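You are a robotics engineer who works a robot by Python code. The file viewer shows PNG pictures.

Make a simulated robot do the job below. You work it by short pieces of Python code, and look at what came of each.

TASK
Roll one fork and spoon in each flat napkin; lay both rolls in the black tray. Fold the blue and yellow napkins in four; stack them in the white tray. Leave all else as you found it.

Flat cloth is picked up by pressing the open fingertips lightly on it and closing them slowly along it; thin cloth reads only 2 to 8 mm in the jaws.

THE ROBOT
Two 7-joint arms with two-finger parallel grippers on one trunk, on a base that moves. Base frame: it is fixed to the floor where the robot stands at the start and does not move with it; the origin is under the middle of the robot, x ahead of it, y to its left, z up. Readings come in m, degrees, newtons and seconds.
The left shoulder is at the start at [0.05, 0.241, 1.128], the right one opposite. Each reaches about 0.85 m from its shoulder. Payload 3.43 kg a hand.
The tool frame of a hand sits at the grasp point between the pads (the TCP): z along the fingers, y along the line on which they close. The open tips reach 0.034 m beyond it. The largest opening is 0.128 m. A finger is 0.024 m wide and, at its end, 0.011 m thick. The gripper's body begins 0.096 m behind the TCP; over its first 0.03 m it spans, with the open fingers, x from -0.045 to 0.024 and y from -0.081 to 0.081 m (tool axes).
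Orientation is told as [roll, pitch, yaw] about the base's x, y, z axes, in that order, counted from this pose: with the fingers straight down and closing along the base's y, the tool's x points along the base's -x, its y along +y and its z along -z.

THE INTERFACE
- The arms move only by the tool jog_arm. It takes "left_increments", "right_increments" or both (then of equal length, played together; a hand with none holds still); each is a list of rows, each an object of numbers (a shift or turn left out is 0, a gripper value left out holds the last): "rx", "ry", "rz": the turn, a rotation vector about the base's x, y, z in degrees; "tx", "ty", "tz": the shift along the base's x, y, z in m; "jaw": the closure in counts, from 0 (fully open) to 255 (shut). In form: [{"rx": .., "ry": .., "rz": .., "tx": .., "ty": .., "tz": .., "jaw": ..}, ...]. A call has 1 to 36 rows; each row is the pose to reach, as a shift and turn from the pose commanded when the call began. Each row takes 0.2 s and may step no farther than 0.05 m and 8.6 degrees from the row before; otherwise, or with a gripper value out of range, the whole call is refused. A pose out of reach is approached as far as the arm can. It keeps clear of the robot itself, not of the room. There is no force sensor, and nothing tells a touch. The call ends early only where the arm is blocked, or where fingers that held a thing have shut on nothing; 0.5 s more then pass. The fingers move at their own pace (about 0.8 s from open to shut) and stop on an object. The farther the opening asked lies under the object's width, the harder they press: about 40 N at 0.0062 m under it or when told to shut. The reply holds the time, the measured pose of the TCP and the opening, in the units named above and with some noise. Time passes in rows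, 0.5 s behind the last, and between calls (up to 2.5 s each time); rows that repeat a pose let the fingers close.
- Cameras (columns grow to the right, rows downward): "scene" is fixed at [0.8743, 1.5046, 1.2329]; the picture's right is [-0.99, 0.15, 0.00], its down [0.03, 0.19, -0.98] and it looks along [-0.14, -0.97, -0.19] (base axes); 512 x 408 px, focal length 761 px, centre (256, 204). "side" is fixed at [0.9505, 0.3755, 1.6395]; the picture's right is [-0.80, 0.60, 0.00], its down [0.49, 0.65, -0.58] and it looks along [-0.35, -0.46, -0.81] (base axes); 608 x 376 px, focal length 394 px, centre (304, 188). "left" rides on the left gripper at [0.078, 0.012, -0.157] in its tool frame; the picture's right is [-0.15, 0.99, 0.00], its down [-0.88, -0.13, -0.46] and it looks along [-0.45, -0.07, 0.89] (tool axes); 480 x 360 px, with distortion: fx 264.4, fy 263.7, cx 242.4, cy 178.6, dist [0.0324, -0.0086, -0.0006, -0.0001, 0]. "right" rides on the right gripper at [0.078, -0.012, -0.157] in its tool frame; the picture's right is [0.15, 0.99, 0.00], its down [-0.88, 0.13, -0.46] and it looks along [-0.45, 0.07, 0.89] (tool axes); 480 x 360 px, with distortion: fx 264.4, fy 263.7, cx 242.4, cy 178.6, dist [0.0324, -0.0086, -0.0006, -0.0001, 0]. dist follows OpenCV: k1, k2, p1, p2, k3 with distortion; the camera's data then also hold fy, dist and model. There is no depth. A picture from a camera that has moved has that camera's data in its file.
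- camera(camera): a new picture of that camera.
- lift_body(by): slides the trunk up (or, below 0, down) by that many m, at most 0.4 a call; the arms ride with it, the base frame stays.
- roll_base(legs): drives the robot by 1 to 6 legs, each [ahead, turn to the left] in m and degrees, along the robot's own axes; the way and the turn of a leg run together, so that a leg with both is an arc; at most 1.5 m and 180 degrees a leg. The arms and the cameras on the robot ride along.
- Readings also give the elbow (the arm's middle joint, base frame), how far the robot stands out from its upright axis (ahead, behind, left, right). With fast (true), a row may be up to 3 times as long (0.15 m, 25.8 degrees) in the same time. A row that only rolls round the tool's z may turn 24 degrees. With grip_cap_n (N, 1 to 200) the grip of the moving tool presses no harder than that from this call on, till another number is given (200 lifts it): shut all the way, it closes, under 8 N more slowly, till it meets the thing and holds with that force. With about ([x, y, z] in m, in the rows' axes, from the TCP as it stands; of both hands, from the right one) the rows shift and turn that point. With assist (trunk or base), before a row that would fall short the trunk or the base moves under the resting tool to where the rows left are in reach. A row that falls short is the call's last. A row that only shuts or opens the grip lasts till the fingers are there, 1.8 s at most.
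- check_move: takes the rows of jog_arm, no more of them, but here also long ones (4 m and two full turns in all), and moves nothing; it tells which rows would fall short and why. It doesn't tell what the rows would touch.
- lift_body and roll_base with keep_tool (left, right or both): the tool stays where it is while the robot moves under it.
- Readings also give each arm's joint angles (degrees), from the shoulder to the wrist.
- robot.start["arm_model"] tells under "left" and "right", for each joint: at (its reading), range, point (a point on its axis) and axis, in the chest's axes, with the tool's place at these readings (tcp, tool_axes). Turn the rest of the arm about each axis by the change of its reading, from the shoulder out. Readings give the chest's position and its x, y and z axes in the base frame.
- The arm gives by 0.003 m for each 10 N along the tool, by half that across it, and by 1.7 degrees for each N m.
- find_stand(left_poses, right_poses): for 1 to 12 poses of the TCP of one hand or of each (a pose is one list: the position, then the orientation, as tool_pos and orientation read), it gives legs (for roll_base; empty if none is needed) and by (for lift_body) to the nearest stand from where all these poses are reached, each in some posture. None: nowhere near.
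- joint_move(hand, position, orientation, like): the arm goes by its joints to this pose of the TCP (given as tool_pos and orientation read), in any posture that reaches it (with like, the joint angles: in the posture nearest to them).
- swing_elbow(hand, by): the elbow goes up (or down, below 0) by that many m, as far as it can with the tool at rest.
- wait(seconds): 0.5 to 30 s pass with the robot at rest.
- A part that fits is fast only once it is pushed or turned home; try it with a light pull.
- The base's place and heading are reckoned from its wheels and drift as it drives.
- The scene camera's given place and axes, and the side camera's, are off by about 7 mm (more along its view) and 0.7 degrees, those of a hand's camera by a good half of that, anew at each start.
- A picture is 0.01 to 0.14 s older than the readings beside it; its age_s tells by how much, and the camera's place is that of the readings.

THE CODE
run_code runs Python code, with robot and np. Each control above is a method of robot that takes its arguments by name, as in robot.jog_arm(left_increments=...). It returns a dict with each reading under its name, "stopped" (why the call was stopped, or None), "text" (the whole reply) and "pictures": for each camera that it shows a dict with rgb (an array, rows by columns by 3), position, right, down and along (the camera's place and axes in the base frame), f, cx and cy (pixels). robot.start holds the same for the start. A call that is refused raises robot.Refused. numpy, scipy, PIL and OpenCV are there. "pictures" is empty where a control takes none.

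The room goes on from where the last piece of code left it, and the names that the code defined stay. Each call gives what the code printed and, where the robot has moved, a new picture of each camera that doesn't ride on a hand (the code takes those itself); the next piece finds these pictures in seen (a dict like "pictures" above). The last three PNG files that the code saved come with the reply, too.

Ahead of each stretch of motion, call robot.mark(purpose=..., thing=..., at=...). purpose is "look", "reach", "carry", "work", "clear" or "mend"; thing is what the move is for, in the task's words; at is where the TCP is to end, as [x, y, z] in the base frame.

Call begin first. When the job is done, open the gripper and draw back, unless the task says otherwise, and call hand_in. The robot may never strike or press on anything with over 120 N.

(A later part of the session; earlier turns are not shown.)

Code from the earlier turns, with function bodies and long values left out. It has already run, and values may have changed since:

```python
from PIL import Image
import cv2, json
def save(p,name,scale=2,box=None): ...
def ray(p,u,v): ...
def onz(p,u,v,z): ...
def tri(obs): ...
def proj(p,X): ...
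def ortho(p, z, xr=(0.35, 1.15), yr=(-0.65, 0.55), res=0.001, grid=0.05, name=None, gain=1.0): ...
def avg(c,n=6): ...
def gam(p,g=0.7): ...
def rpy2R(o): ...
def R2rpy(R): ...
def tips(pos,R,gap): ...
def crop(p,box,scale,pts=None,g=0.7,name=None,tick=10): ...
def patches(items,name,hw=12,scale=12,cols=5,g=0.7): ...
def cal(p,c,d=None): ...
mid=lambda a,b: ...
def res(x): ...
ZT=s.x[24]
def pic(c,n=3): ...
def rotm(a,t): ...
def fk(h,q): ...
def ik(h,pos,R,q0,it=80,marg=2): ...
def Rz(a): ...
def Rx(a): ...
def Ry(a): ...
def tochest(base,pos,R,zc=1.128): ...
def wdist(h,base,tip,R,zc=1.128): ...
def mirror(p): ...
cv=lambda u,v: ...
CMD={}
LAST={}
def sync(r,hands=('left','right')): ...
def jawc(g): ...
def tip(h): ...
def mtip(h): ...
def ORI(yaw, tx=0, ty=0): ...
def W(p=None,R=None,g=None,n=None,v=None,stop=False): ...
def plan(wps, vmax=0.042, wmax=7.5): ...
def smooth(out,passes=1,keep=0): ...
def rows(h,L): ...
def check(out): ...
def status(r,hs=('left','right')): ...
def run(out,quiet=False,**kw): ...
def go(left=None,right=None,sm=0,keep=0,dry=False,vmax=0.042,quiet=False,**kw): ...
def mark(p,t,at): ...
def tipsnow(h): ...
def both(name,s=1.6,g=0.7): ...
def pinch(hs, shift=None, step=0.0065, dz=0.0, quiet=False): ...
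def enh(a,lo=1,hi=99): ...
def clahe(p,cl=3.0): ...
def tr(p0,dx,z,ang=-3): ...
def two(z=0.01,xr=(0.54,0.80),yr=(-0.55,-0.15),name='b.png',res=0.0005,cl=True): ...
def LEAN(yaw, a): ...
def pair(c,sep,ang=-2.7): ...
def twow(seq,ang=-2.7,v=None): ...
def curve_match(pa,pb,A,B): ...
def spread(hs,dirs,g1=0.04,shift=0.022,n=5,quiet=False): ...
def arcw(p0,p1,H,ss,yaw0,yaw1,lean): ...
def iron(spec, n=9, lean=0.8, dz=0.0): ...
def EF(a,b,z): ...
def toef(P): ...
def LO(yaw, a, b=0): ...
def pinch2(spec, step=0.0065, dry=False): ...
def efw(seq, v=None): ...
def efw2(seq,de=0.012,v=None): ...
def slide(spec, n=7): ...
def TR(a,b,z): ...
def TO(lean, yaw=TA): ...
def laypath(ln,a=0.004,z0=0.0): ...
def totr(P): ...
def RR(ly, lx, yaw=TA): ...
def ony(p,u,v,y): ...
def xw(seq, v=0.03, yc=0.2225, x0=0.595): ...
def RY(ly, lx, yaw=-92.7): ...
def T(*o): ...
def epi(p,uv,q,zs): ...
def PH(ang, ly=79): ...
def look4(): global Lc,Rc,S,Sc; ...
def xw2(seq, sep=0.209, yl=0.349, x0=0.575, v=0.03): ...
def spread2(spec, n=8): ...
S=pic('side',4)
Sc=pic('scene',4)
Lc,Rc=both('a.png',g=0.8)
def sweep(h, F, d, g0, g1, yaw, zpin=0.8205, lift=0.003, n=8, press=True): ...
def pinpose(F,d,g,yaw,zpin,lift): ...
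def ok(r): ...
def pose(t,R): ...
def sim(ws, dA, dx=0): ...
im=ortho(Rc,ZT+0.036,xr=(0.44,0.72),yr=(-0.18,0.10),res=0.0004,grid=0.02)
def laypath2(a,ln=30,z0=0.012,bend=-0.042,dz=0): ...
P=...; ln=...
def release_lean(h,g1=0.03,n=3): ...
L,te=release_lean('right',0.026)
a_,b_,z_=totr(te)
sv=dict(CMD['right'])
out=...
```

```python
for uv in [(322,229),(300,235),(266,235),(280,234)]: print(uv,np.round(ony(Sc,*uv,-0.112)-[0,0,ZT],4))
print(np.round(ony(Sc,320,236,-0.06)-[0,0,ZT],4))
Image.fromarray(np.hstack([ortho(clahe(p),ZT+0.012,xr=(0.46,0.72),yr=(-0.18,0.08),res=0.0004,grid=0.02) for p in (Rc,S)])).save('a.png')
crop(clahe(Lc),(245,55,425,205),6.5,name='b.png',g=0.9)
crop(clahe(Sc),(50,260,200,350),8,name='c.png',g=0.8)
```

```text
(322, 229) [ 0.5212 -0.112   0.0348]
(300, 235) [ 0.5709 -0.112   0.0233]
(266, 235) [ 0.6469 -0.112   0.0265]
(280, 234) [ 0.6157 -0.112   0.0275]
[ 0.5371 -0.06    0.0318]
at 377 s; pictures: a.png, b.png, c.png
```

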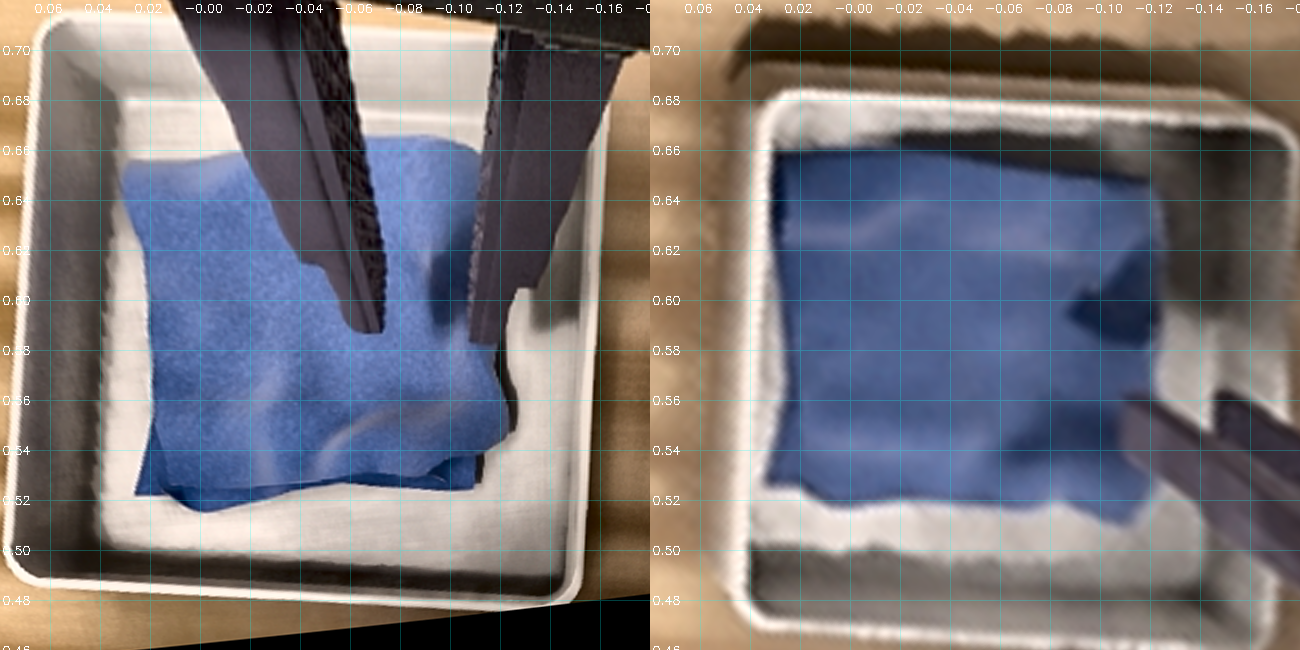

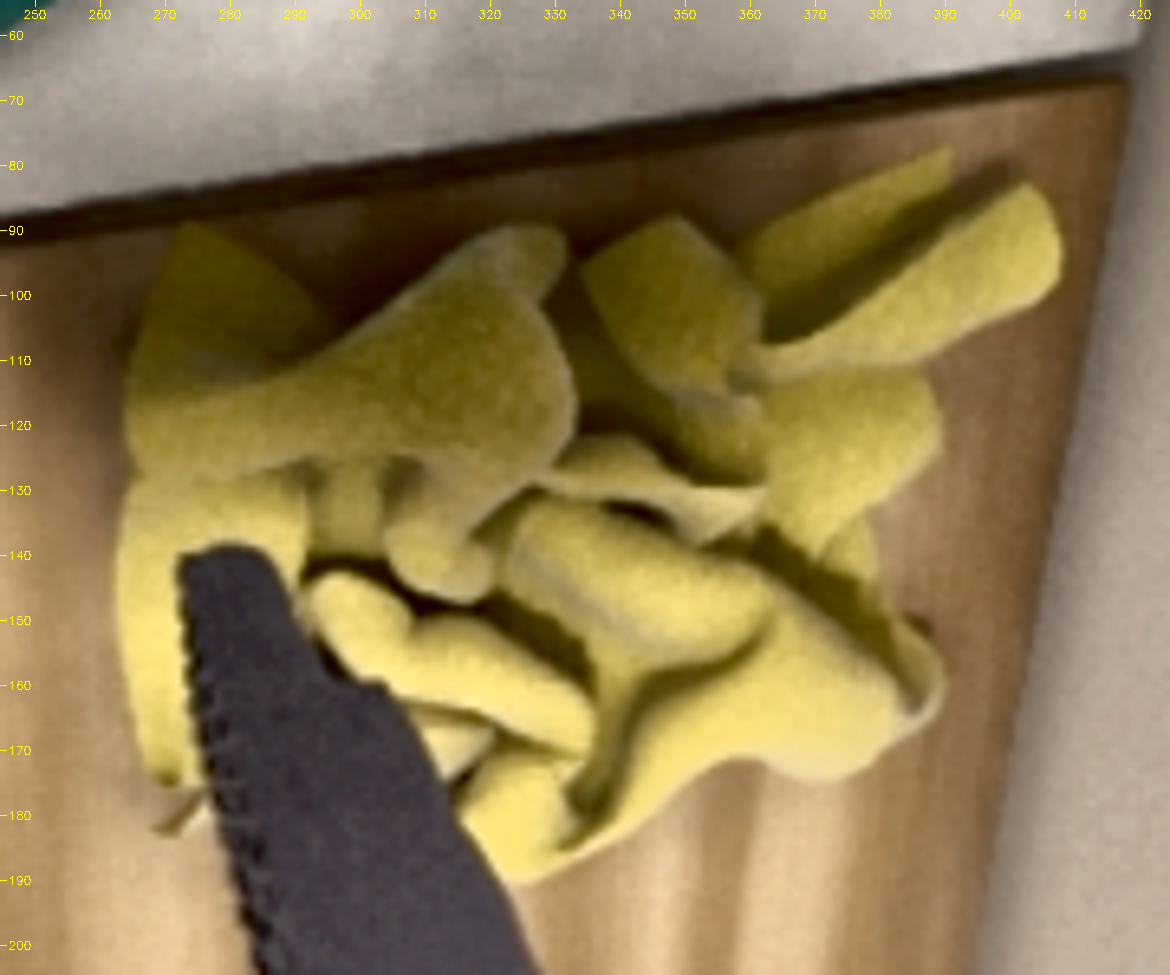

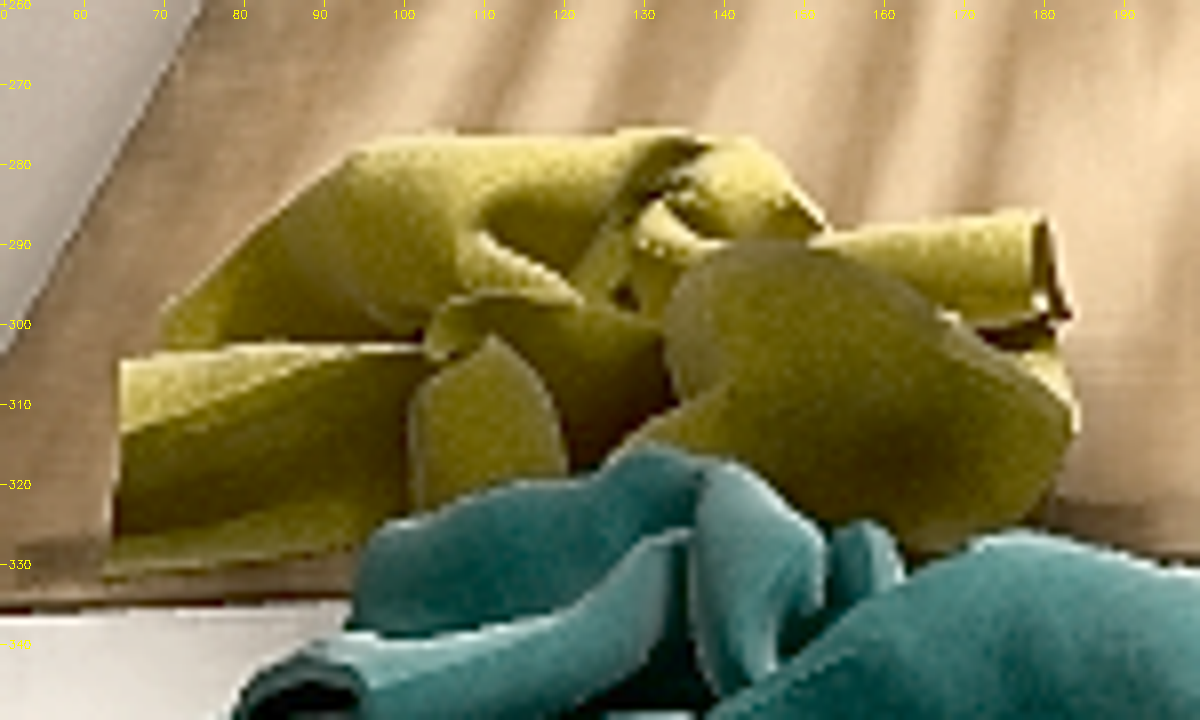

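```python
Lc=pic('left',8)
Image.fromarray(ortho(clahe(Lc),ZT+0.002,xr=(0.80,1.08),yr=(0.17,0.42),res=0.0003,grid=0.02)).save('a.png')
for uv in [(273,89),(264,118),(296,104),(391,78),(268,183)]: print(uv,np.round(onz(Lc,*uv,ZT+0.002),4))
print(T((Lc,268,183),(Sc,183,299)),T((Lc,268,183),(S,305.5,364)))
print(T((Lc,391,78),(Sc,63,331)))
print(T((Lc,264,122),(Sc,184,311)),T((Lc,322,115),(Sc,145,291)))
crop(clahe(S),(255,335,345,376),12,name='b.png',g=0.8)
```

```text
(273, 89) [0.8635 0.3742 0.8214]
(264, 118) [0.8479 0.3409 0.8214]
(296, 104) [0.8927 0.3501 0.8214]
(391, 78) [1.0303 0.3578 0.8214]
(268, 183) [0.8431 0.2459 0.8214]
(array([0.8428, 0.248 , 0.0064]), [0.0009, 0.0009]) (array([0.8416, 0.2479, 0.0064]), [0.0005, 0.0005])
(array([1.0322, 0.3573, 0.0005]), [0.0005, 0.0005])
(array([0.8444, 0.3395, 0.0161]), [0.0011, 0.0011]) (array([0.9038, 0.3434, 0.053 ]), [0.0019, 0.0019])
at 377 s; pictures: a.png, b.png
```

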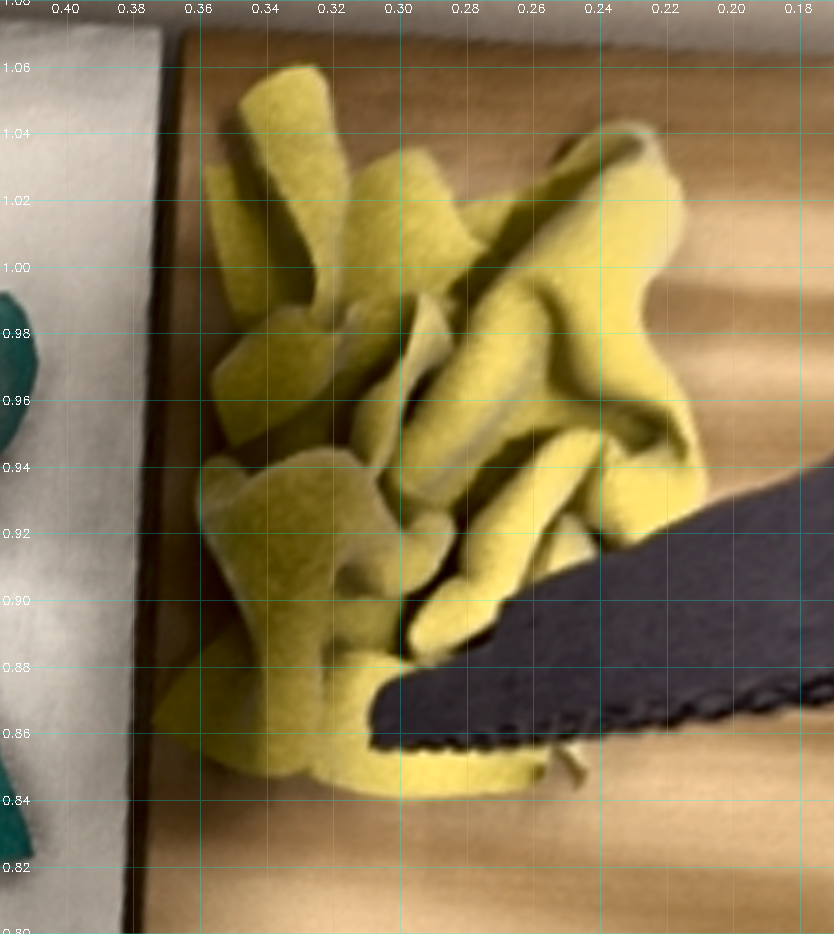

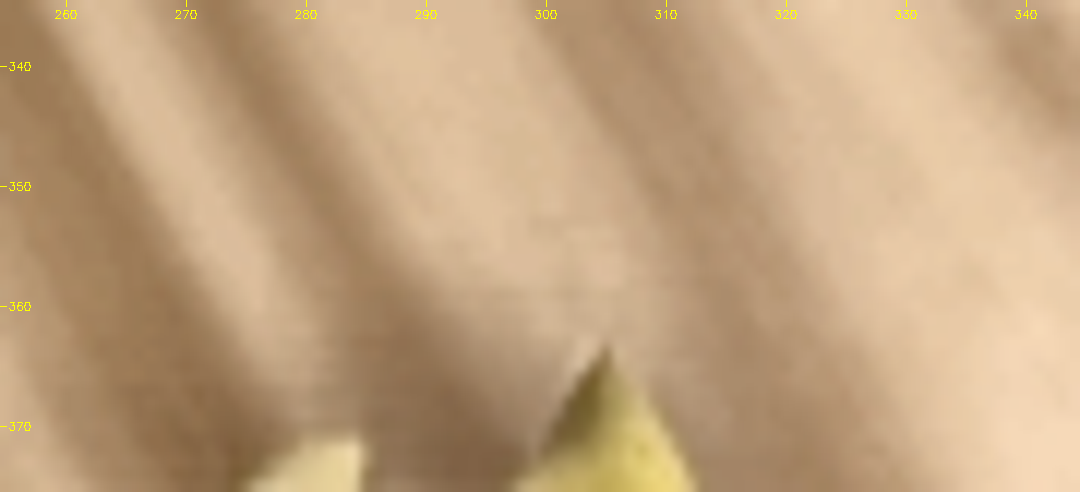

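```python
def LEAN(yaw,ln,dirdeg):
    # body leans by ln toward the horizontal direction dirdeg
    return ORI(yaw,ln*np.cos(np.radians(dirdeg)),ln*np.sin(np.radians(dirdeg)))
RL1=LEAN(-166,20,194)
Lw=[W([0.81,0.35,ZT+0.125],LEAN(-120,16,186),n=4),W([0.83,0.348,ZT+0.10],LEAN(-150,19,192),n=4),W([0.842,0.346,ZT+0.08],RL1,g=0.04,n=3),W([0.844,0.346,ZT+0.074],RL1,n=3),W([0.845,0.346,ZT+0.07],RL1,n=2)]
Rw=[W(TR(-0.003,-0.048,0.06),RR(4,0,-35),g=0.05,n=4),W(TR(-0.003,-0.048,0.052),ORI(-68),g=0.075,n=4),W(TR(-0.003,-0.048,0.04),ORI(-93),g=0.082,n=3),W(TR(-0.003,-0.048,0.013),ORI(-93),n=3),W(TR(-0.003,-0.048,0.0068),ORI(-93),n=2)]
if ok(go(left=Lw,right=Rw,dry=True)):
    mark('work','blue napkin',TR(-0.003,-0.048,0.041))
    go(left=Lw,right=Rw)
    look4()
    save(np.hstack([gam(Lc,0.7),gam(Rc,0.7)]),'a.png',1.7)
    crop(clahe(Lc),(130,20,380,250),4.5,name='b.png',g=0.9)
    crop(clahe(Sc),(235,190,375,280),7,name='c.png',g=0.8)
```

```text
check (19 rows): every row is in reach
  left tip [0.8444 0.3463 0.8894] err mm [-0.5  0.2  0. ] deg 0.3 gap 0.0414 q [100.6, 25.1, -108.4, 59.1, 95.0, -66.2, -148.3] elb [0.462, 0.38, 1.173]
  right tip [ 0.5797 -0.0971  0.828 ] err mm [-0.4 -0.2  1.8] deg 0.2 gap 0.0816 q [83.4, 42.4, -89.7, 132.7, -96.4, 90.4, 20.3] elb [0.649, -0.389, 1.098]
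  t 381.2 chest [0.2441, -0.0567, 1.1261] base [0.2439, -0.0573, 17.0] stopped None
at 381 s; pictures: scene, side, a.png, b.png, c.png
```

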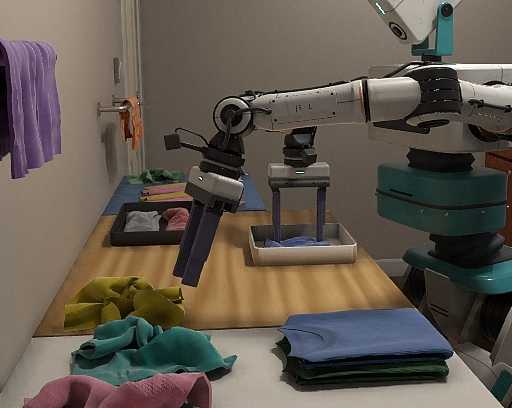

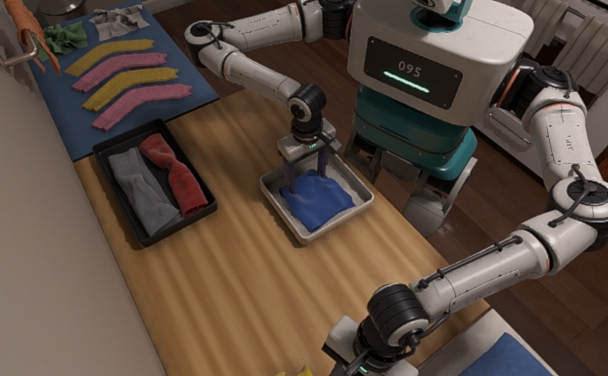

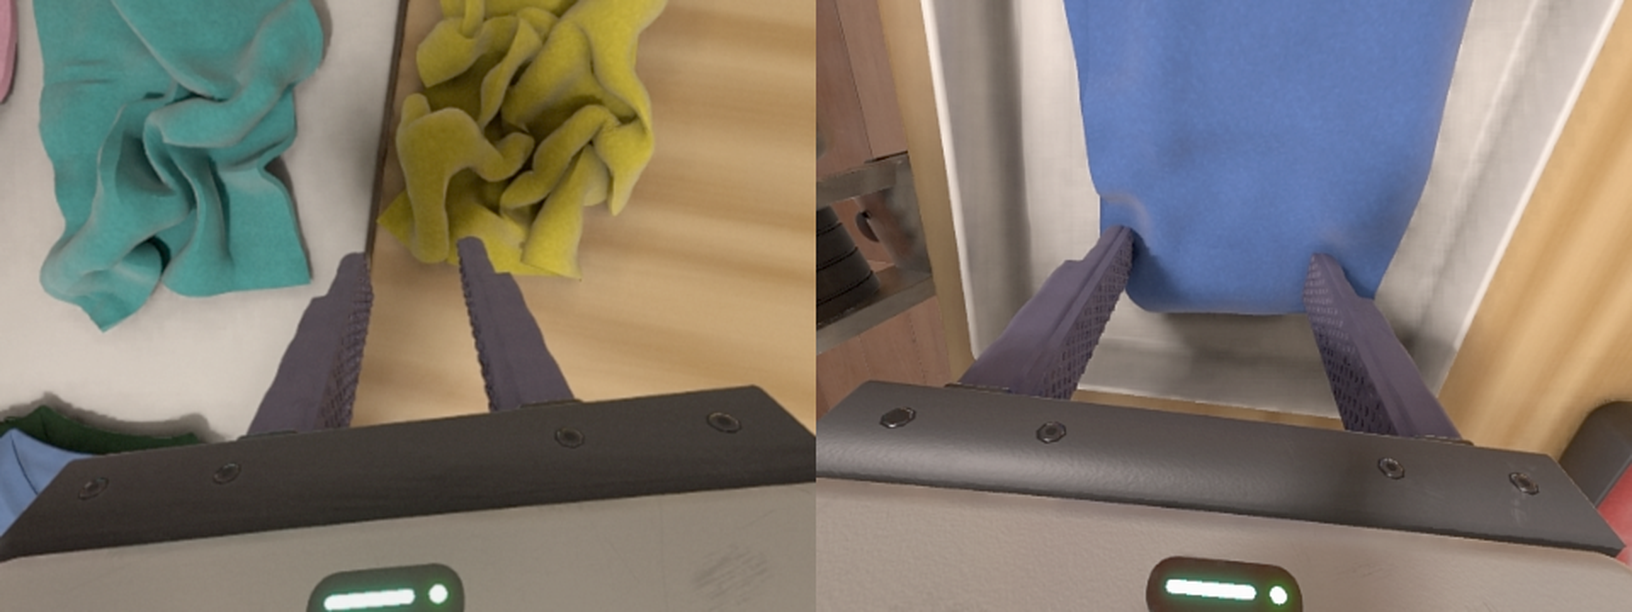

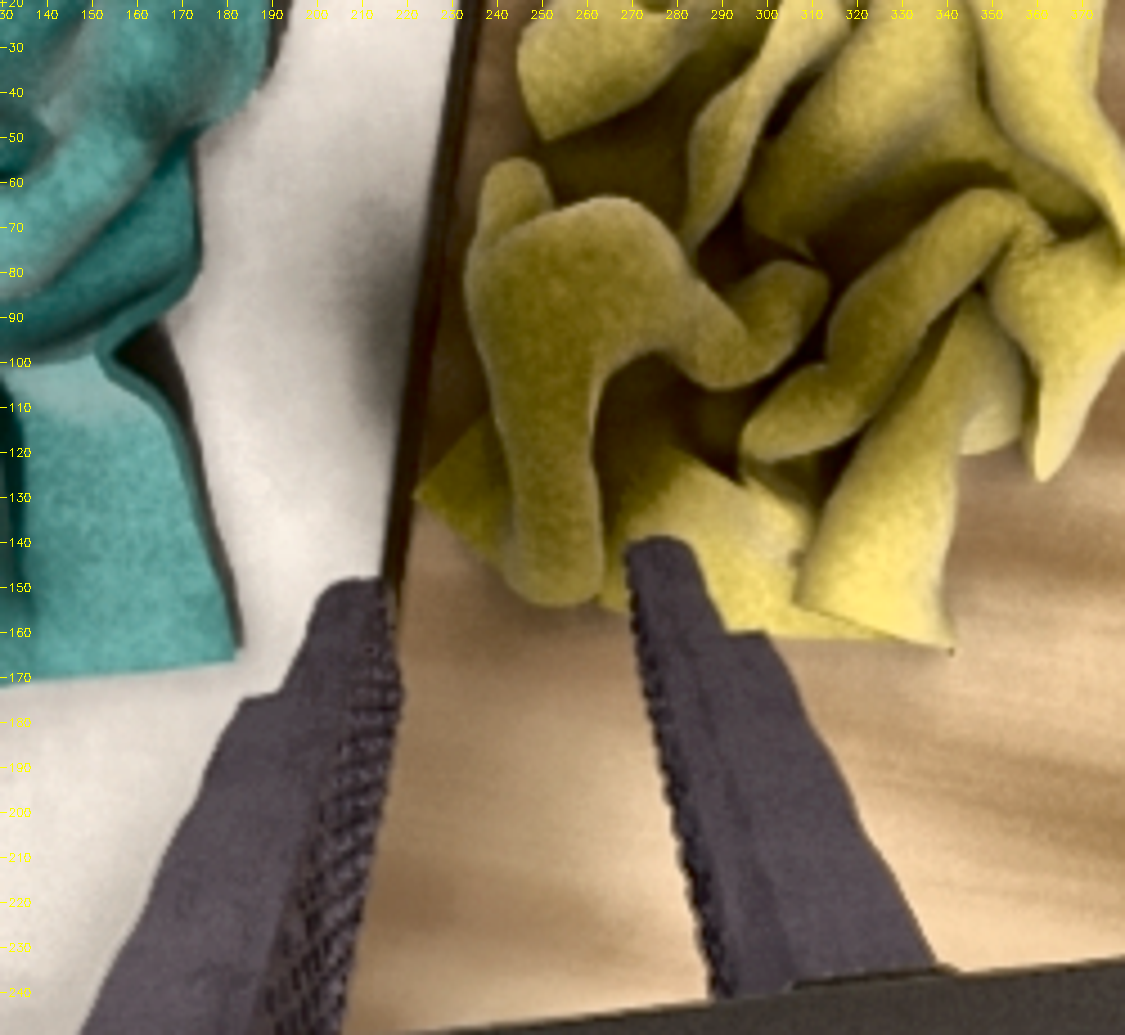

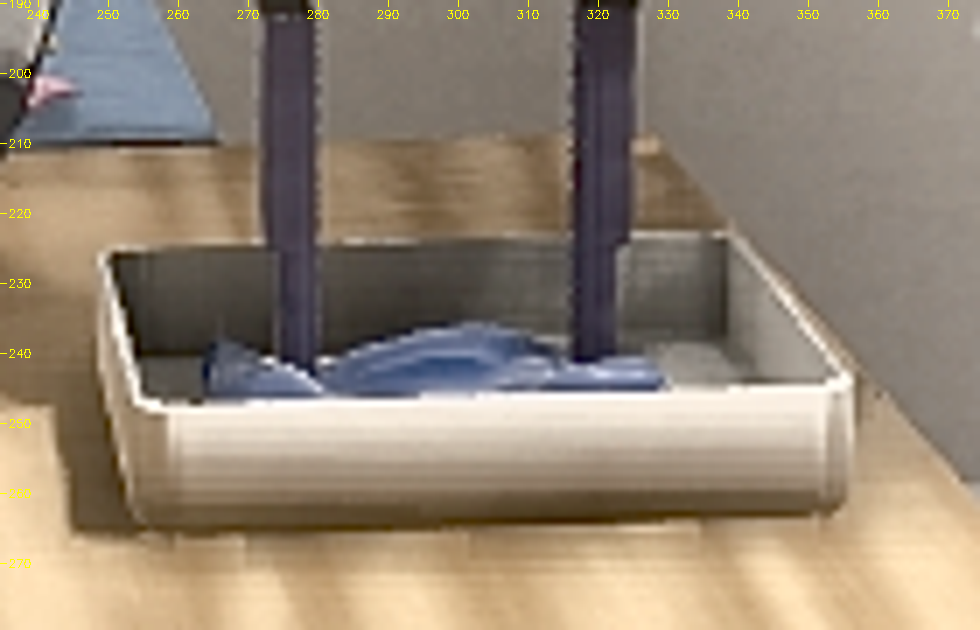

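```python
Lc=pic('left',10);Ly=Lc
for uv in [(222,130),(241,144),(239,112),(341,164),(328,161),(338,140),(342,120),(292,160)]: print(uv,np.round(onz(Lc,*uv,ZT+0.002),4))
for q in [(180,287),(178,299),(183,299)]: print(q,T((Lc,307,154),(Sc,*q)),T((Lc,341,164),(Sc,*q)))
print(T((Lc,253,154),(Sc,184,311)))
crop(Lc,(280,70,380,180),10,name='a.png',g=0.8)
Image.fromarray(ortho(clahe(Lc),ZT+0.002,xr=(0.80,1.02),yr=(0.19,0.41),res=0.00025,grid=0.02)).save('b.png')
crop(clahe(Sc),(120,270,200,340),13,name='c.png',g=0.8)
```

```text
(222, 130) [0.8638 0.3761 0.8214]
(241, 144) [0.8517 0.355  0.8214]
(239, 112) [0.8836 0.3606 0.8214]
(341, 164) [0.8426 0.2513 0.8214]
(328, 161) [0.8442 0.2646 0.8214]
(338, 140) [0.8662 0.258  0.8214]
(342, 120) [0.8862 0.2573 0.8214]
(292, 160) [0.8411 0.3009 0.8214]
(180, 287) (array([0.8494, 0.2941, 0.0425]), [0.0001, 0.0001]) (array([0.8461, 0.2608, 0.0323]), [0.0024, 0.0024])
(178, 299) (array([0.8512, 0.2901, 0.0208]), [0.002, 0.002]) (array([0.8476, 0.2535, 0.0091]), [0.0047, 0.0047])
(183, 299) (array([0.847 , 0.2901, 0.0204]), [0.0021, 0.0021]) (array([0.8433, 0.2533, 0.0085]), [0.0005, 0.0005])
(array([0.8444, 0.3413, 0.0171]), [0.001, 0.001])
at 381 s; pictures: a.png, b.png, c.png
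```

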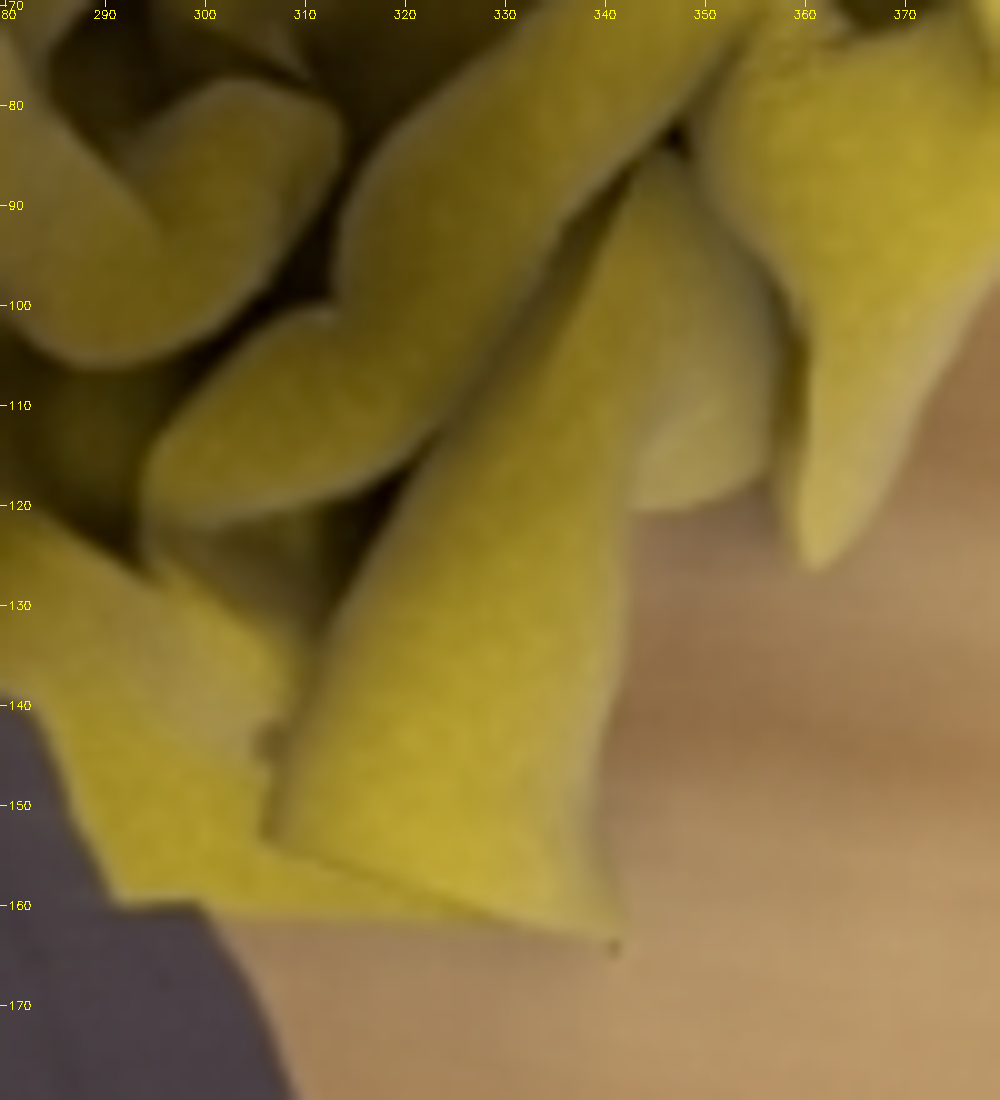

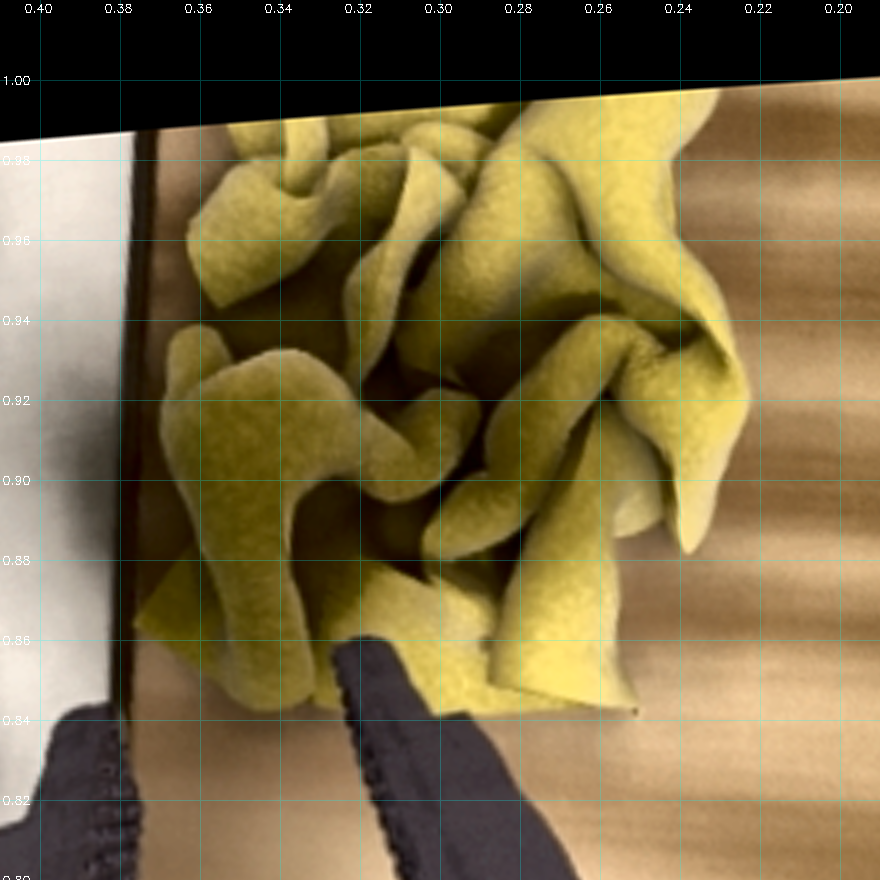

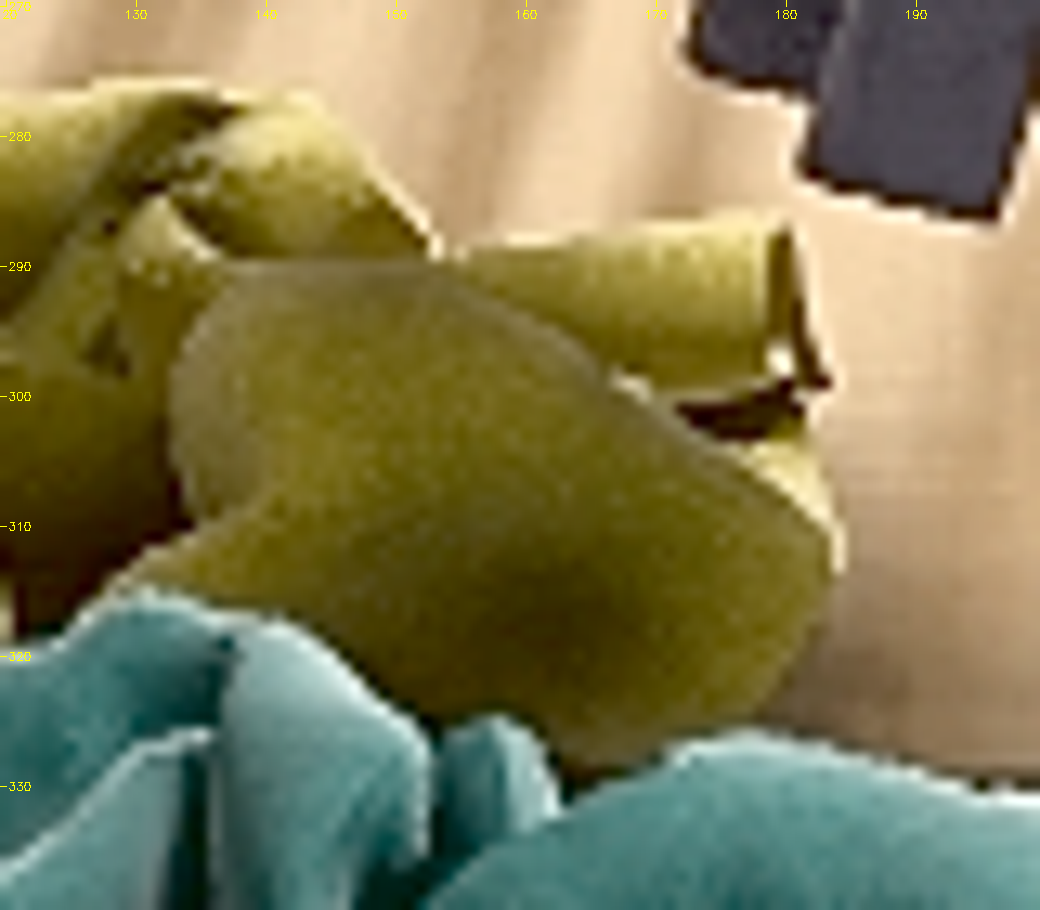

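```python
def EP(e,yaw,ln,dirdeg,z=0.8190,half=0.012):
    u=-np.array([np.cos(np.radians(dirdeg)),np.sin(np.radians(dirdeg)),0]);l=np.radians(ln)
    return np.array([e[0],e[1],z])+u*half*np.cos(l)+[0,0,half*np.sin(l)],LEAN(yaw,ln,dirdeg)
t1,R1=EP((0.866,0.3645),-166,20,194)
Lw=[W([0.858,0.366,ZT+0.055],R1,g=0.004,n=3),W(t1+[-0.006,0.002,0.018],R1,n=3),W(t1,R1,n=3)]
tr_=tip('right')
Rw=[W(tr_+[0,0,0.05],n=3),W([0.63,-0.04,ZT+0.10],LEAN(-102,6,227),g=0.05,n=3),W([0.70,0.05,ZT+0.105],LEAN(-115,14,227),g=0.02,n=3)]
if ok(go(left=Lw,right=Rw,dry=True)):
    mark('reach','yellow napkin',t1-R1[:,2]*0.034)
    go(left=Lw,right=Rw)
    look4()
    save(np.hstack([gam(Lc,0.7),gam(Rc,0.7)]),'a.png',1.7)
    crop(clahe(Lc),(170,50,330,200),6.5,name='b.png',g=0.9)
    crop(clahe(Sc),(235,190,375,280),7,name='c.png',g=0.8)
```

```text
check (9 rows): every row is in reach
  left tip [0.8772 0.3672 0.8255] err mm [ 0.1 -0.1  2.3] deg 0.3 gap 0.0039 q [90.5, 17.3, -105.6, 39.5, 95.2, -61.6, -159.2] elb [0.49, 0.347, 1.123]
  right tip [0.7002 0.05   0.9243] err mm [ 0.1 -0.1 -0.1] deg 0.1 gap 0.0201 q [92.8, 24.5, -82.4, 104.1, -96.1, 88.7, 31.1] elb [0.671, -0.295, 1.1429]
  t 384.0 chest [0.2441, -0.0568, 1.1264] base [0.244, -0.0573, 17.0] stopped None
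at 384 s; pictures: scene, side, a.png, b.png, c.png
```

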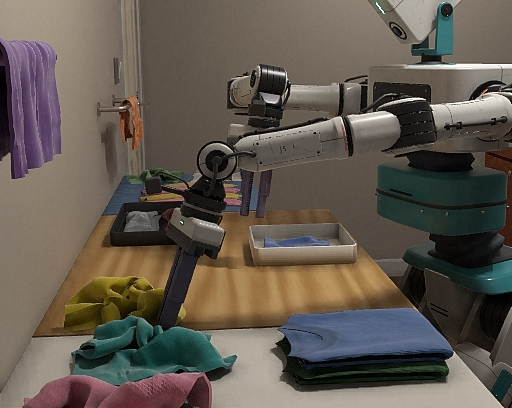

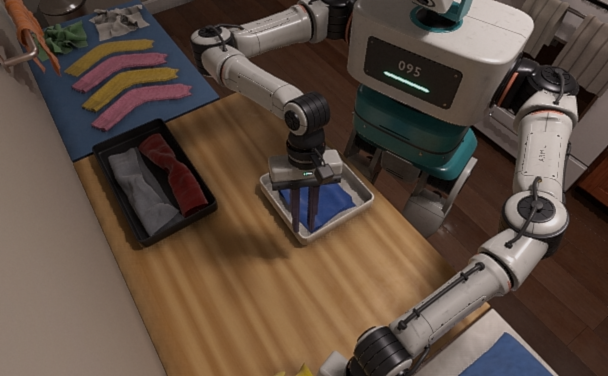

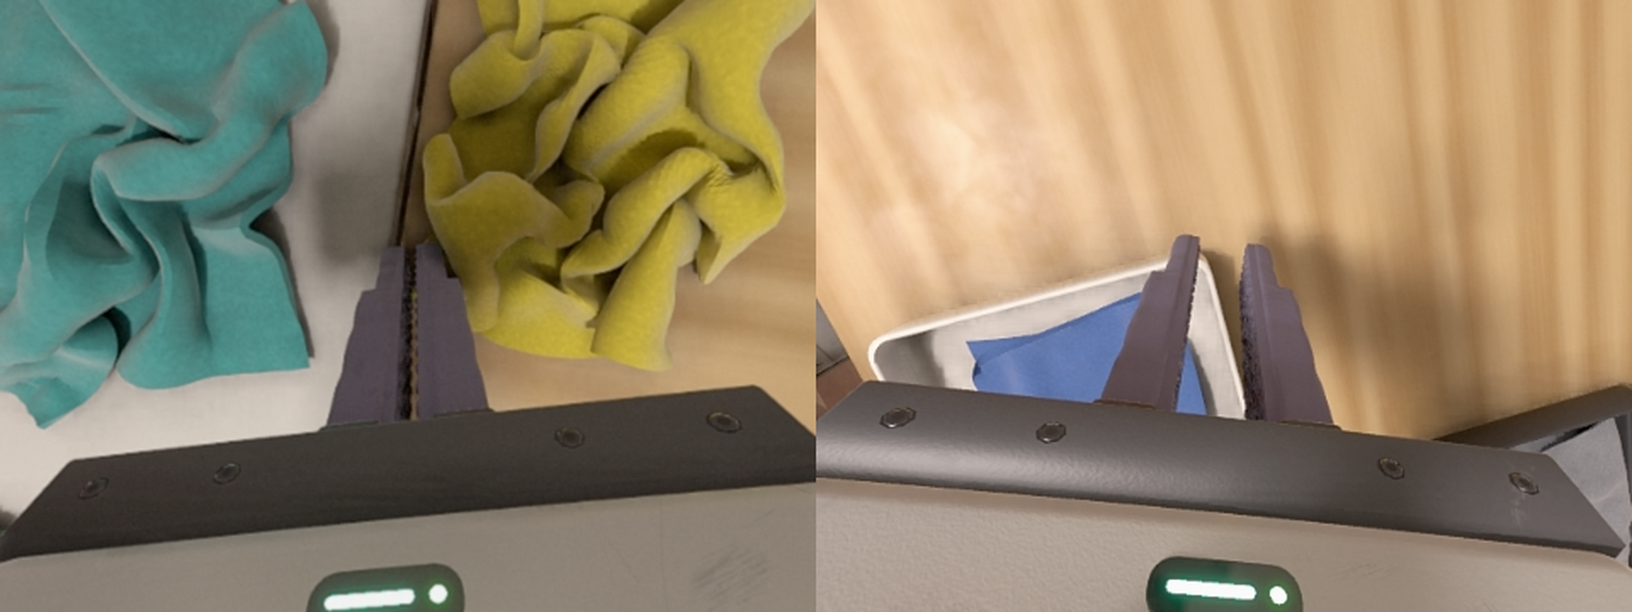

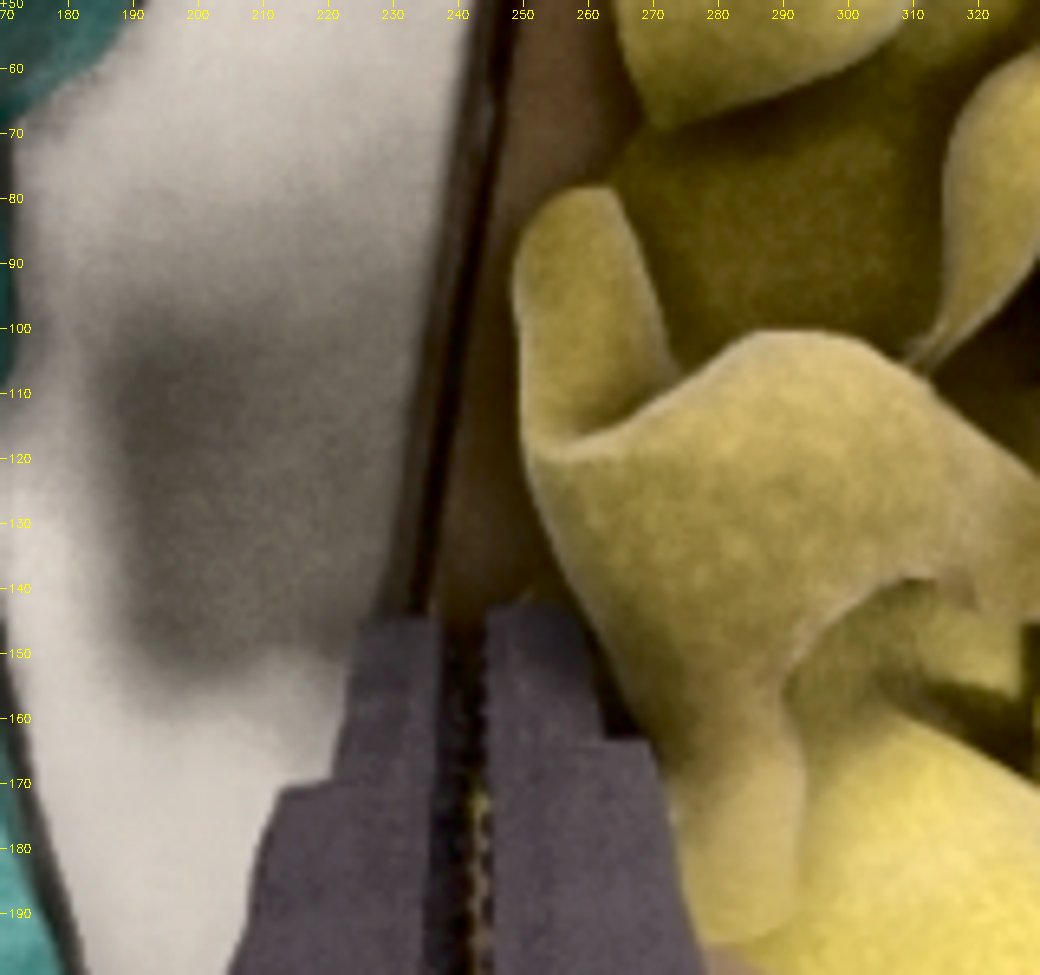

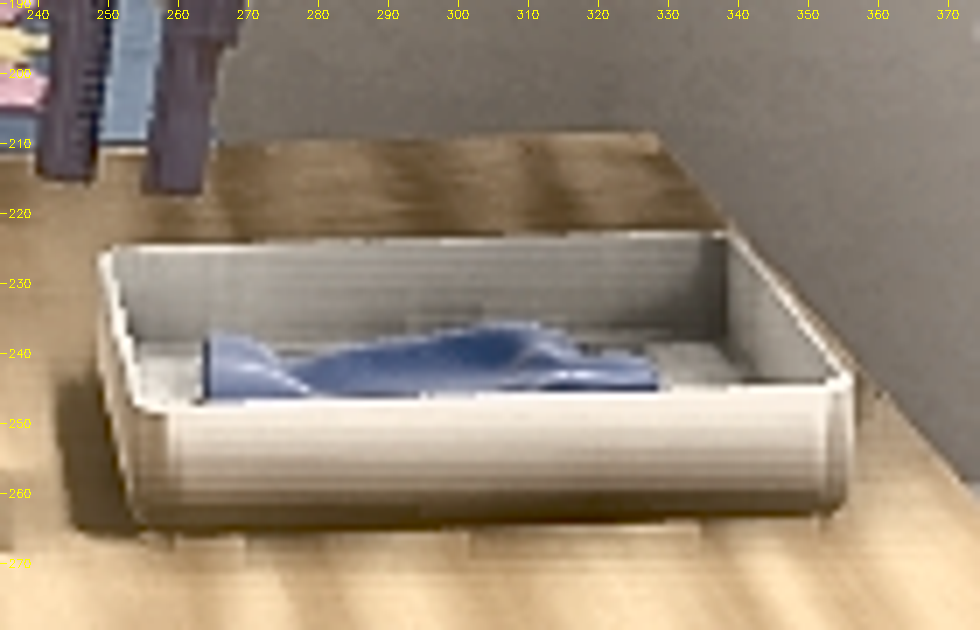

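```python
Lw=[W(*EP((0.852,0.362),-166,19,194,0.8193),n=2),W(*EP((0.822,0.358),-166,13,194,0.8193),n=3),W(*EP((0.785,0.353),-166,5,194,0.8192),n=3),W(*EP((0.755,0.350),-160,0,194,0.8192),n=2),W([0.742,0.352,0.8192],ORI(-132),n=4),W([0.715,0.35,0.8192],ORI(-105),n=4)]
RR1=LEAN(-133,26,227)
Rw=[W([0.712,0.066,ZT+0.105],LEAN(-117,15,227),n=2),W([0.735,0.095,ZT+0.105],LEAN(-121,18,227),n=3),W([0.758,0.125,ZT+0.10],LEAN(-125,20,227),n=3),W([0.772,0.145,ZT+0.098],LEAN(-128,22,227),n=2),W([0.80,0.185,ZT+0.088],LEAN(-132,25,227),n=4),W([0.818,0.212,ZT+0.075],RR1,g=0.02,n=4)]
if ok(go(left=Lw,right=Rw,dry=True)):
    mark('work','yellow napkin',[0.715,0.35,0.853])
    go(left=Lw,right=Rw)
    look4()
    save(np.hstack([gam(Lc,0.7),gam(Rc,0.7)]),'a.png',1.7)
    two(0.002,(0.68,1.06),(0.14,0.42),'b.png',0.0004)
    crop(clahe(Sc),(60,250,290,345),5.5,name='c.png',g=0.8)
```

```text
check (18 rows): every row is in reach
  left tip [0.7154 0.3496 0.8214] err mm [ 0.1 -0.2  2.2] deg 0.6 gap 0.0039 q [99.1, 34.4, -113.0, 71.4, 103.4, -75.2, -88.2] elb [0.429, 0.418, 1.161]
  right tip [0.8174 0.2122 0.8942] err mm [-0.4  0.3 -0.2] deg 0.4 gap 0.0201 q [87.9, -0.7, -84.1, 59.8, -107.9, 71.9, 31.4] elb [0.651, -0.161, 1.118]
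  t 388.0 chest [0.244, -0.0568, 1.1266] base [0.244, -0.0573, 17.0] stopped None
at 388 s; pictures: scene, side, a.png, b.png, c.png
```

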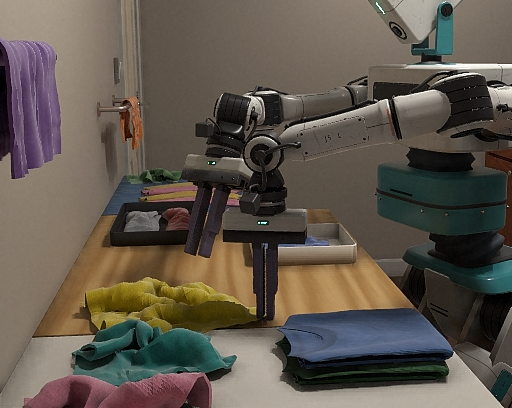

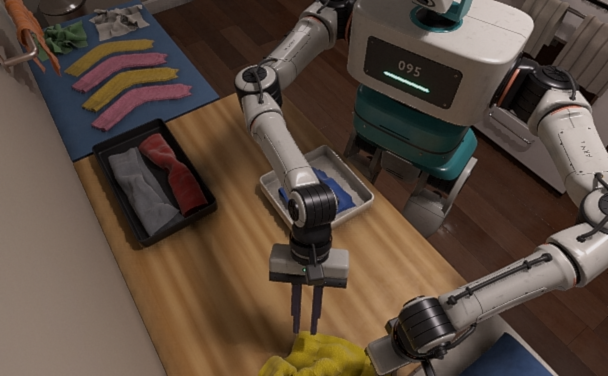

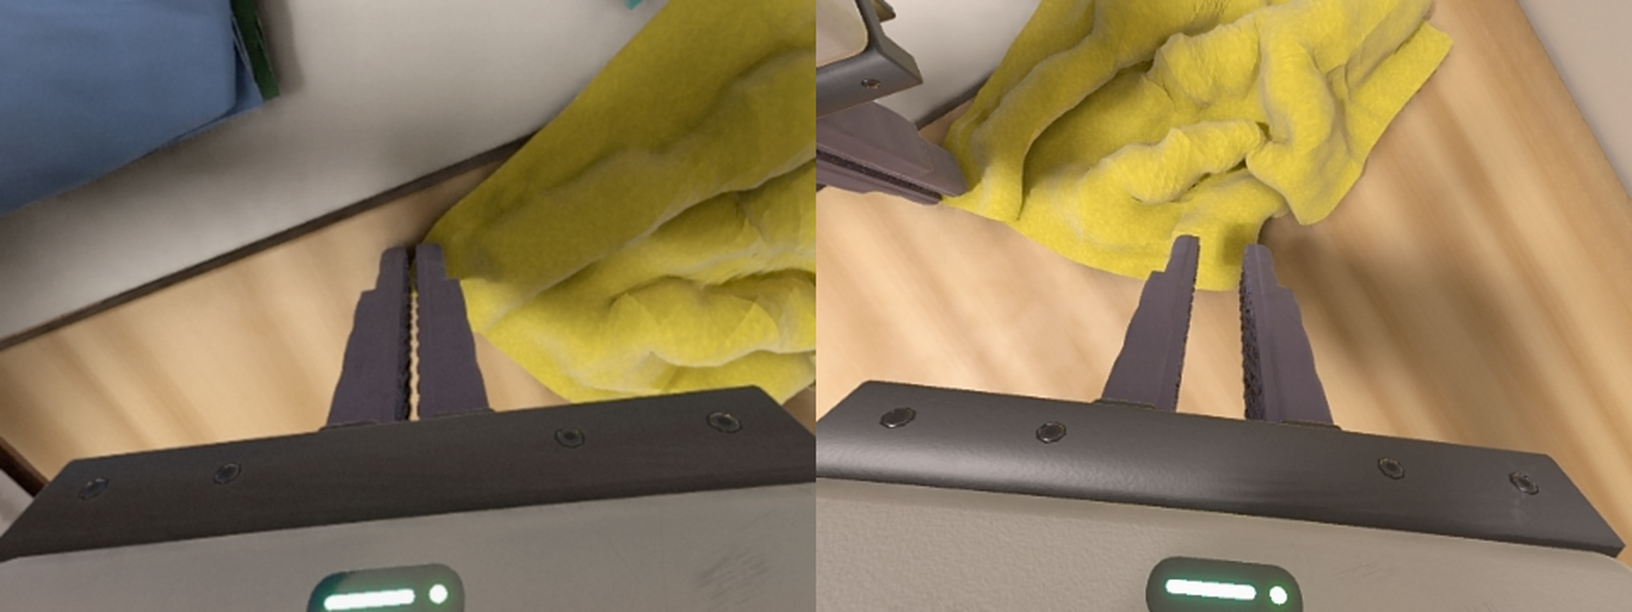

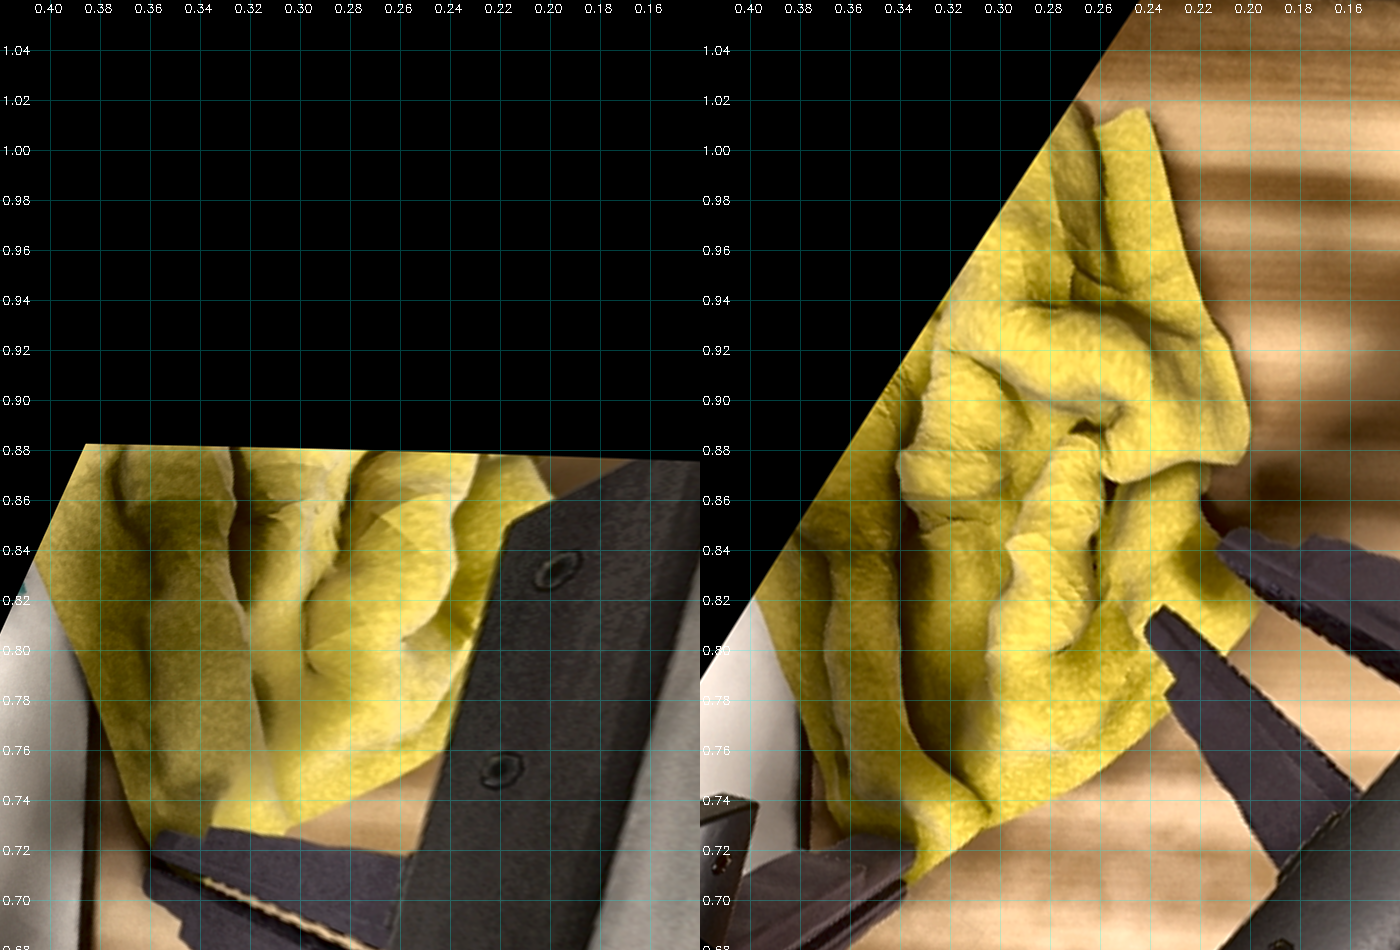

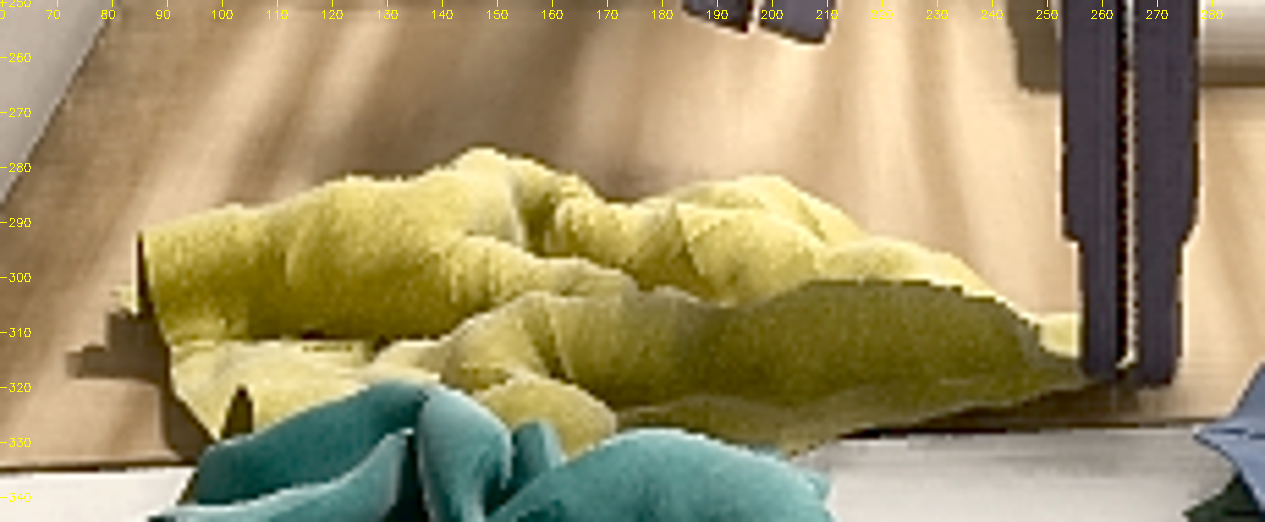

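```python
crop(clahe(Rc),(160,50,360,220),5.5,name='a.png',g=0.9)
crop(clahe(S),(250,300,380,376),9,name='b.png',g=0.9)
Image.fromarray(ortho(clahe(S),ZT+0.003,xr=(0.70,0.98),yr=(0.12,0.34),res=0.0003,grid=0.02)).save('c.png')
```

```text
at 388 s; pictures: a.png, b.png, c.png
```

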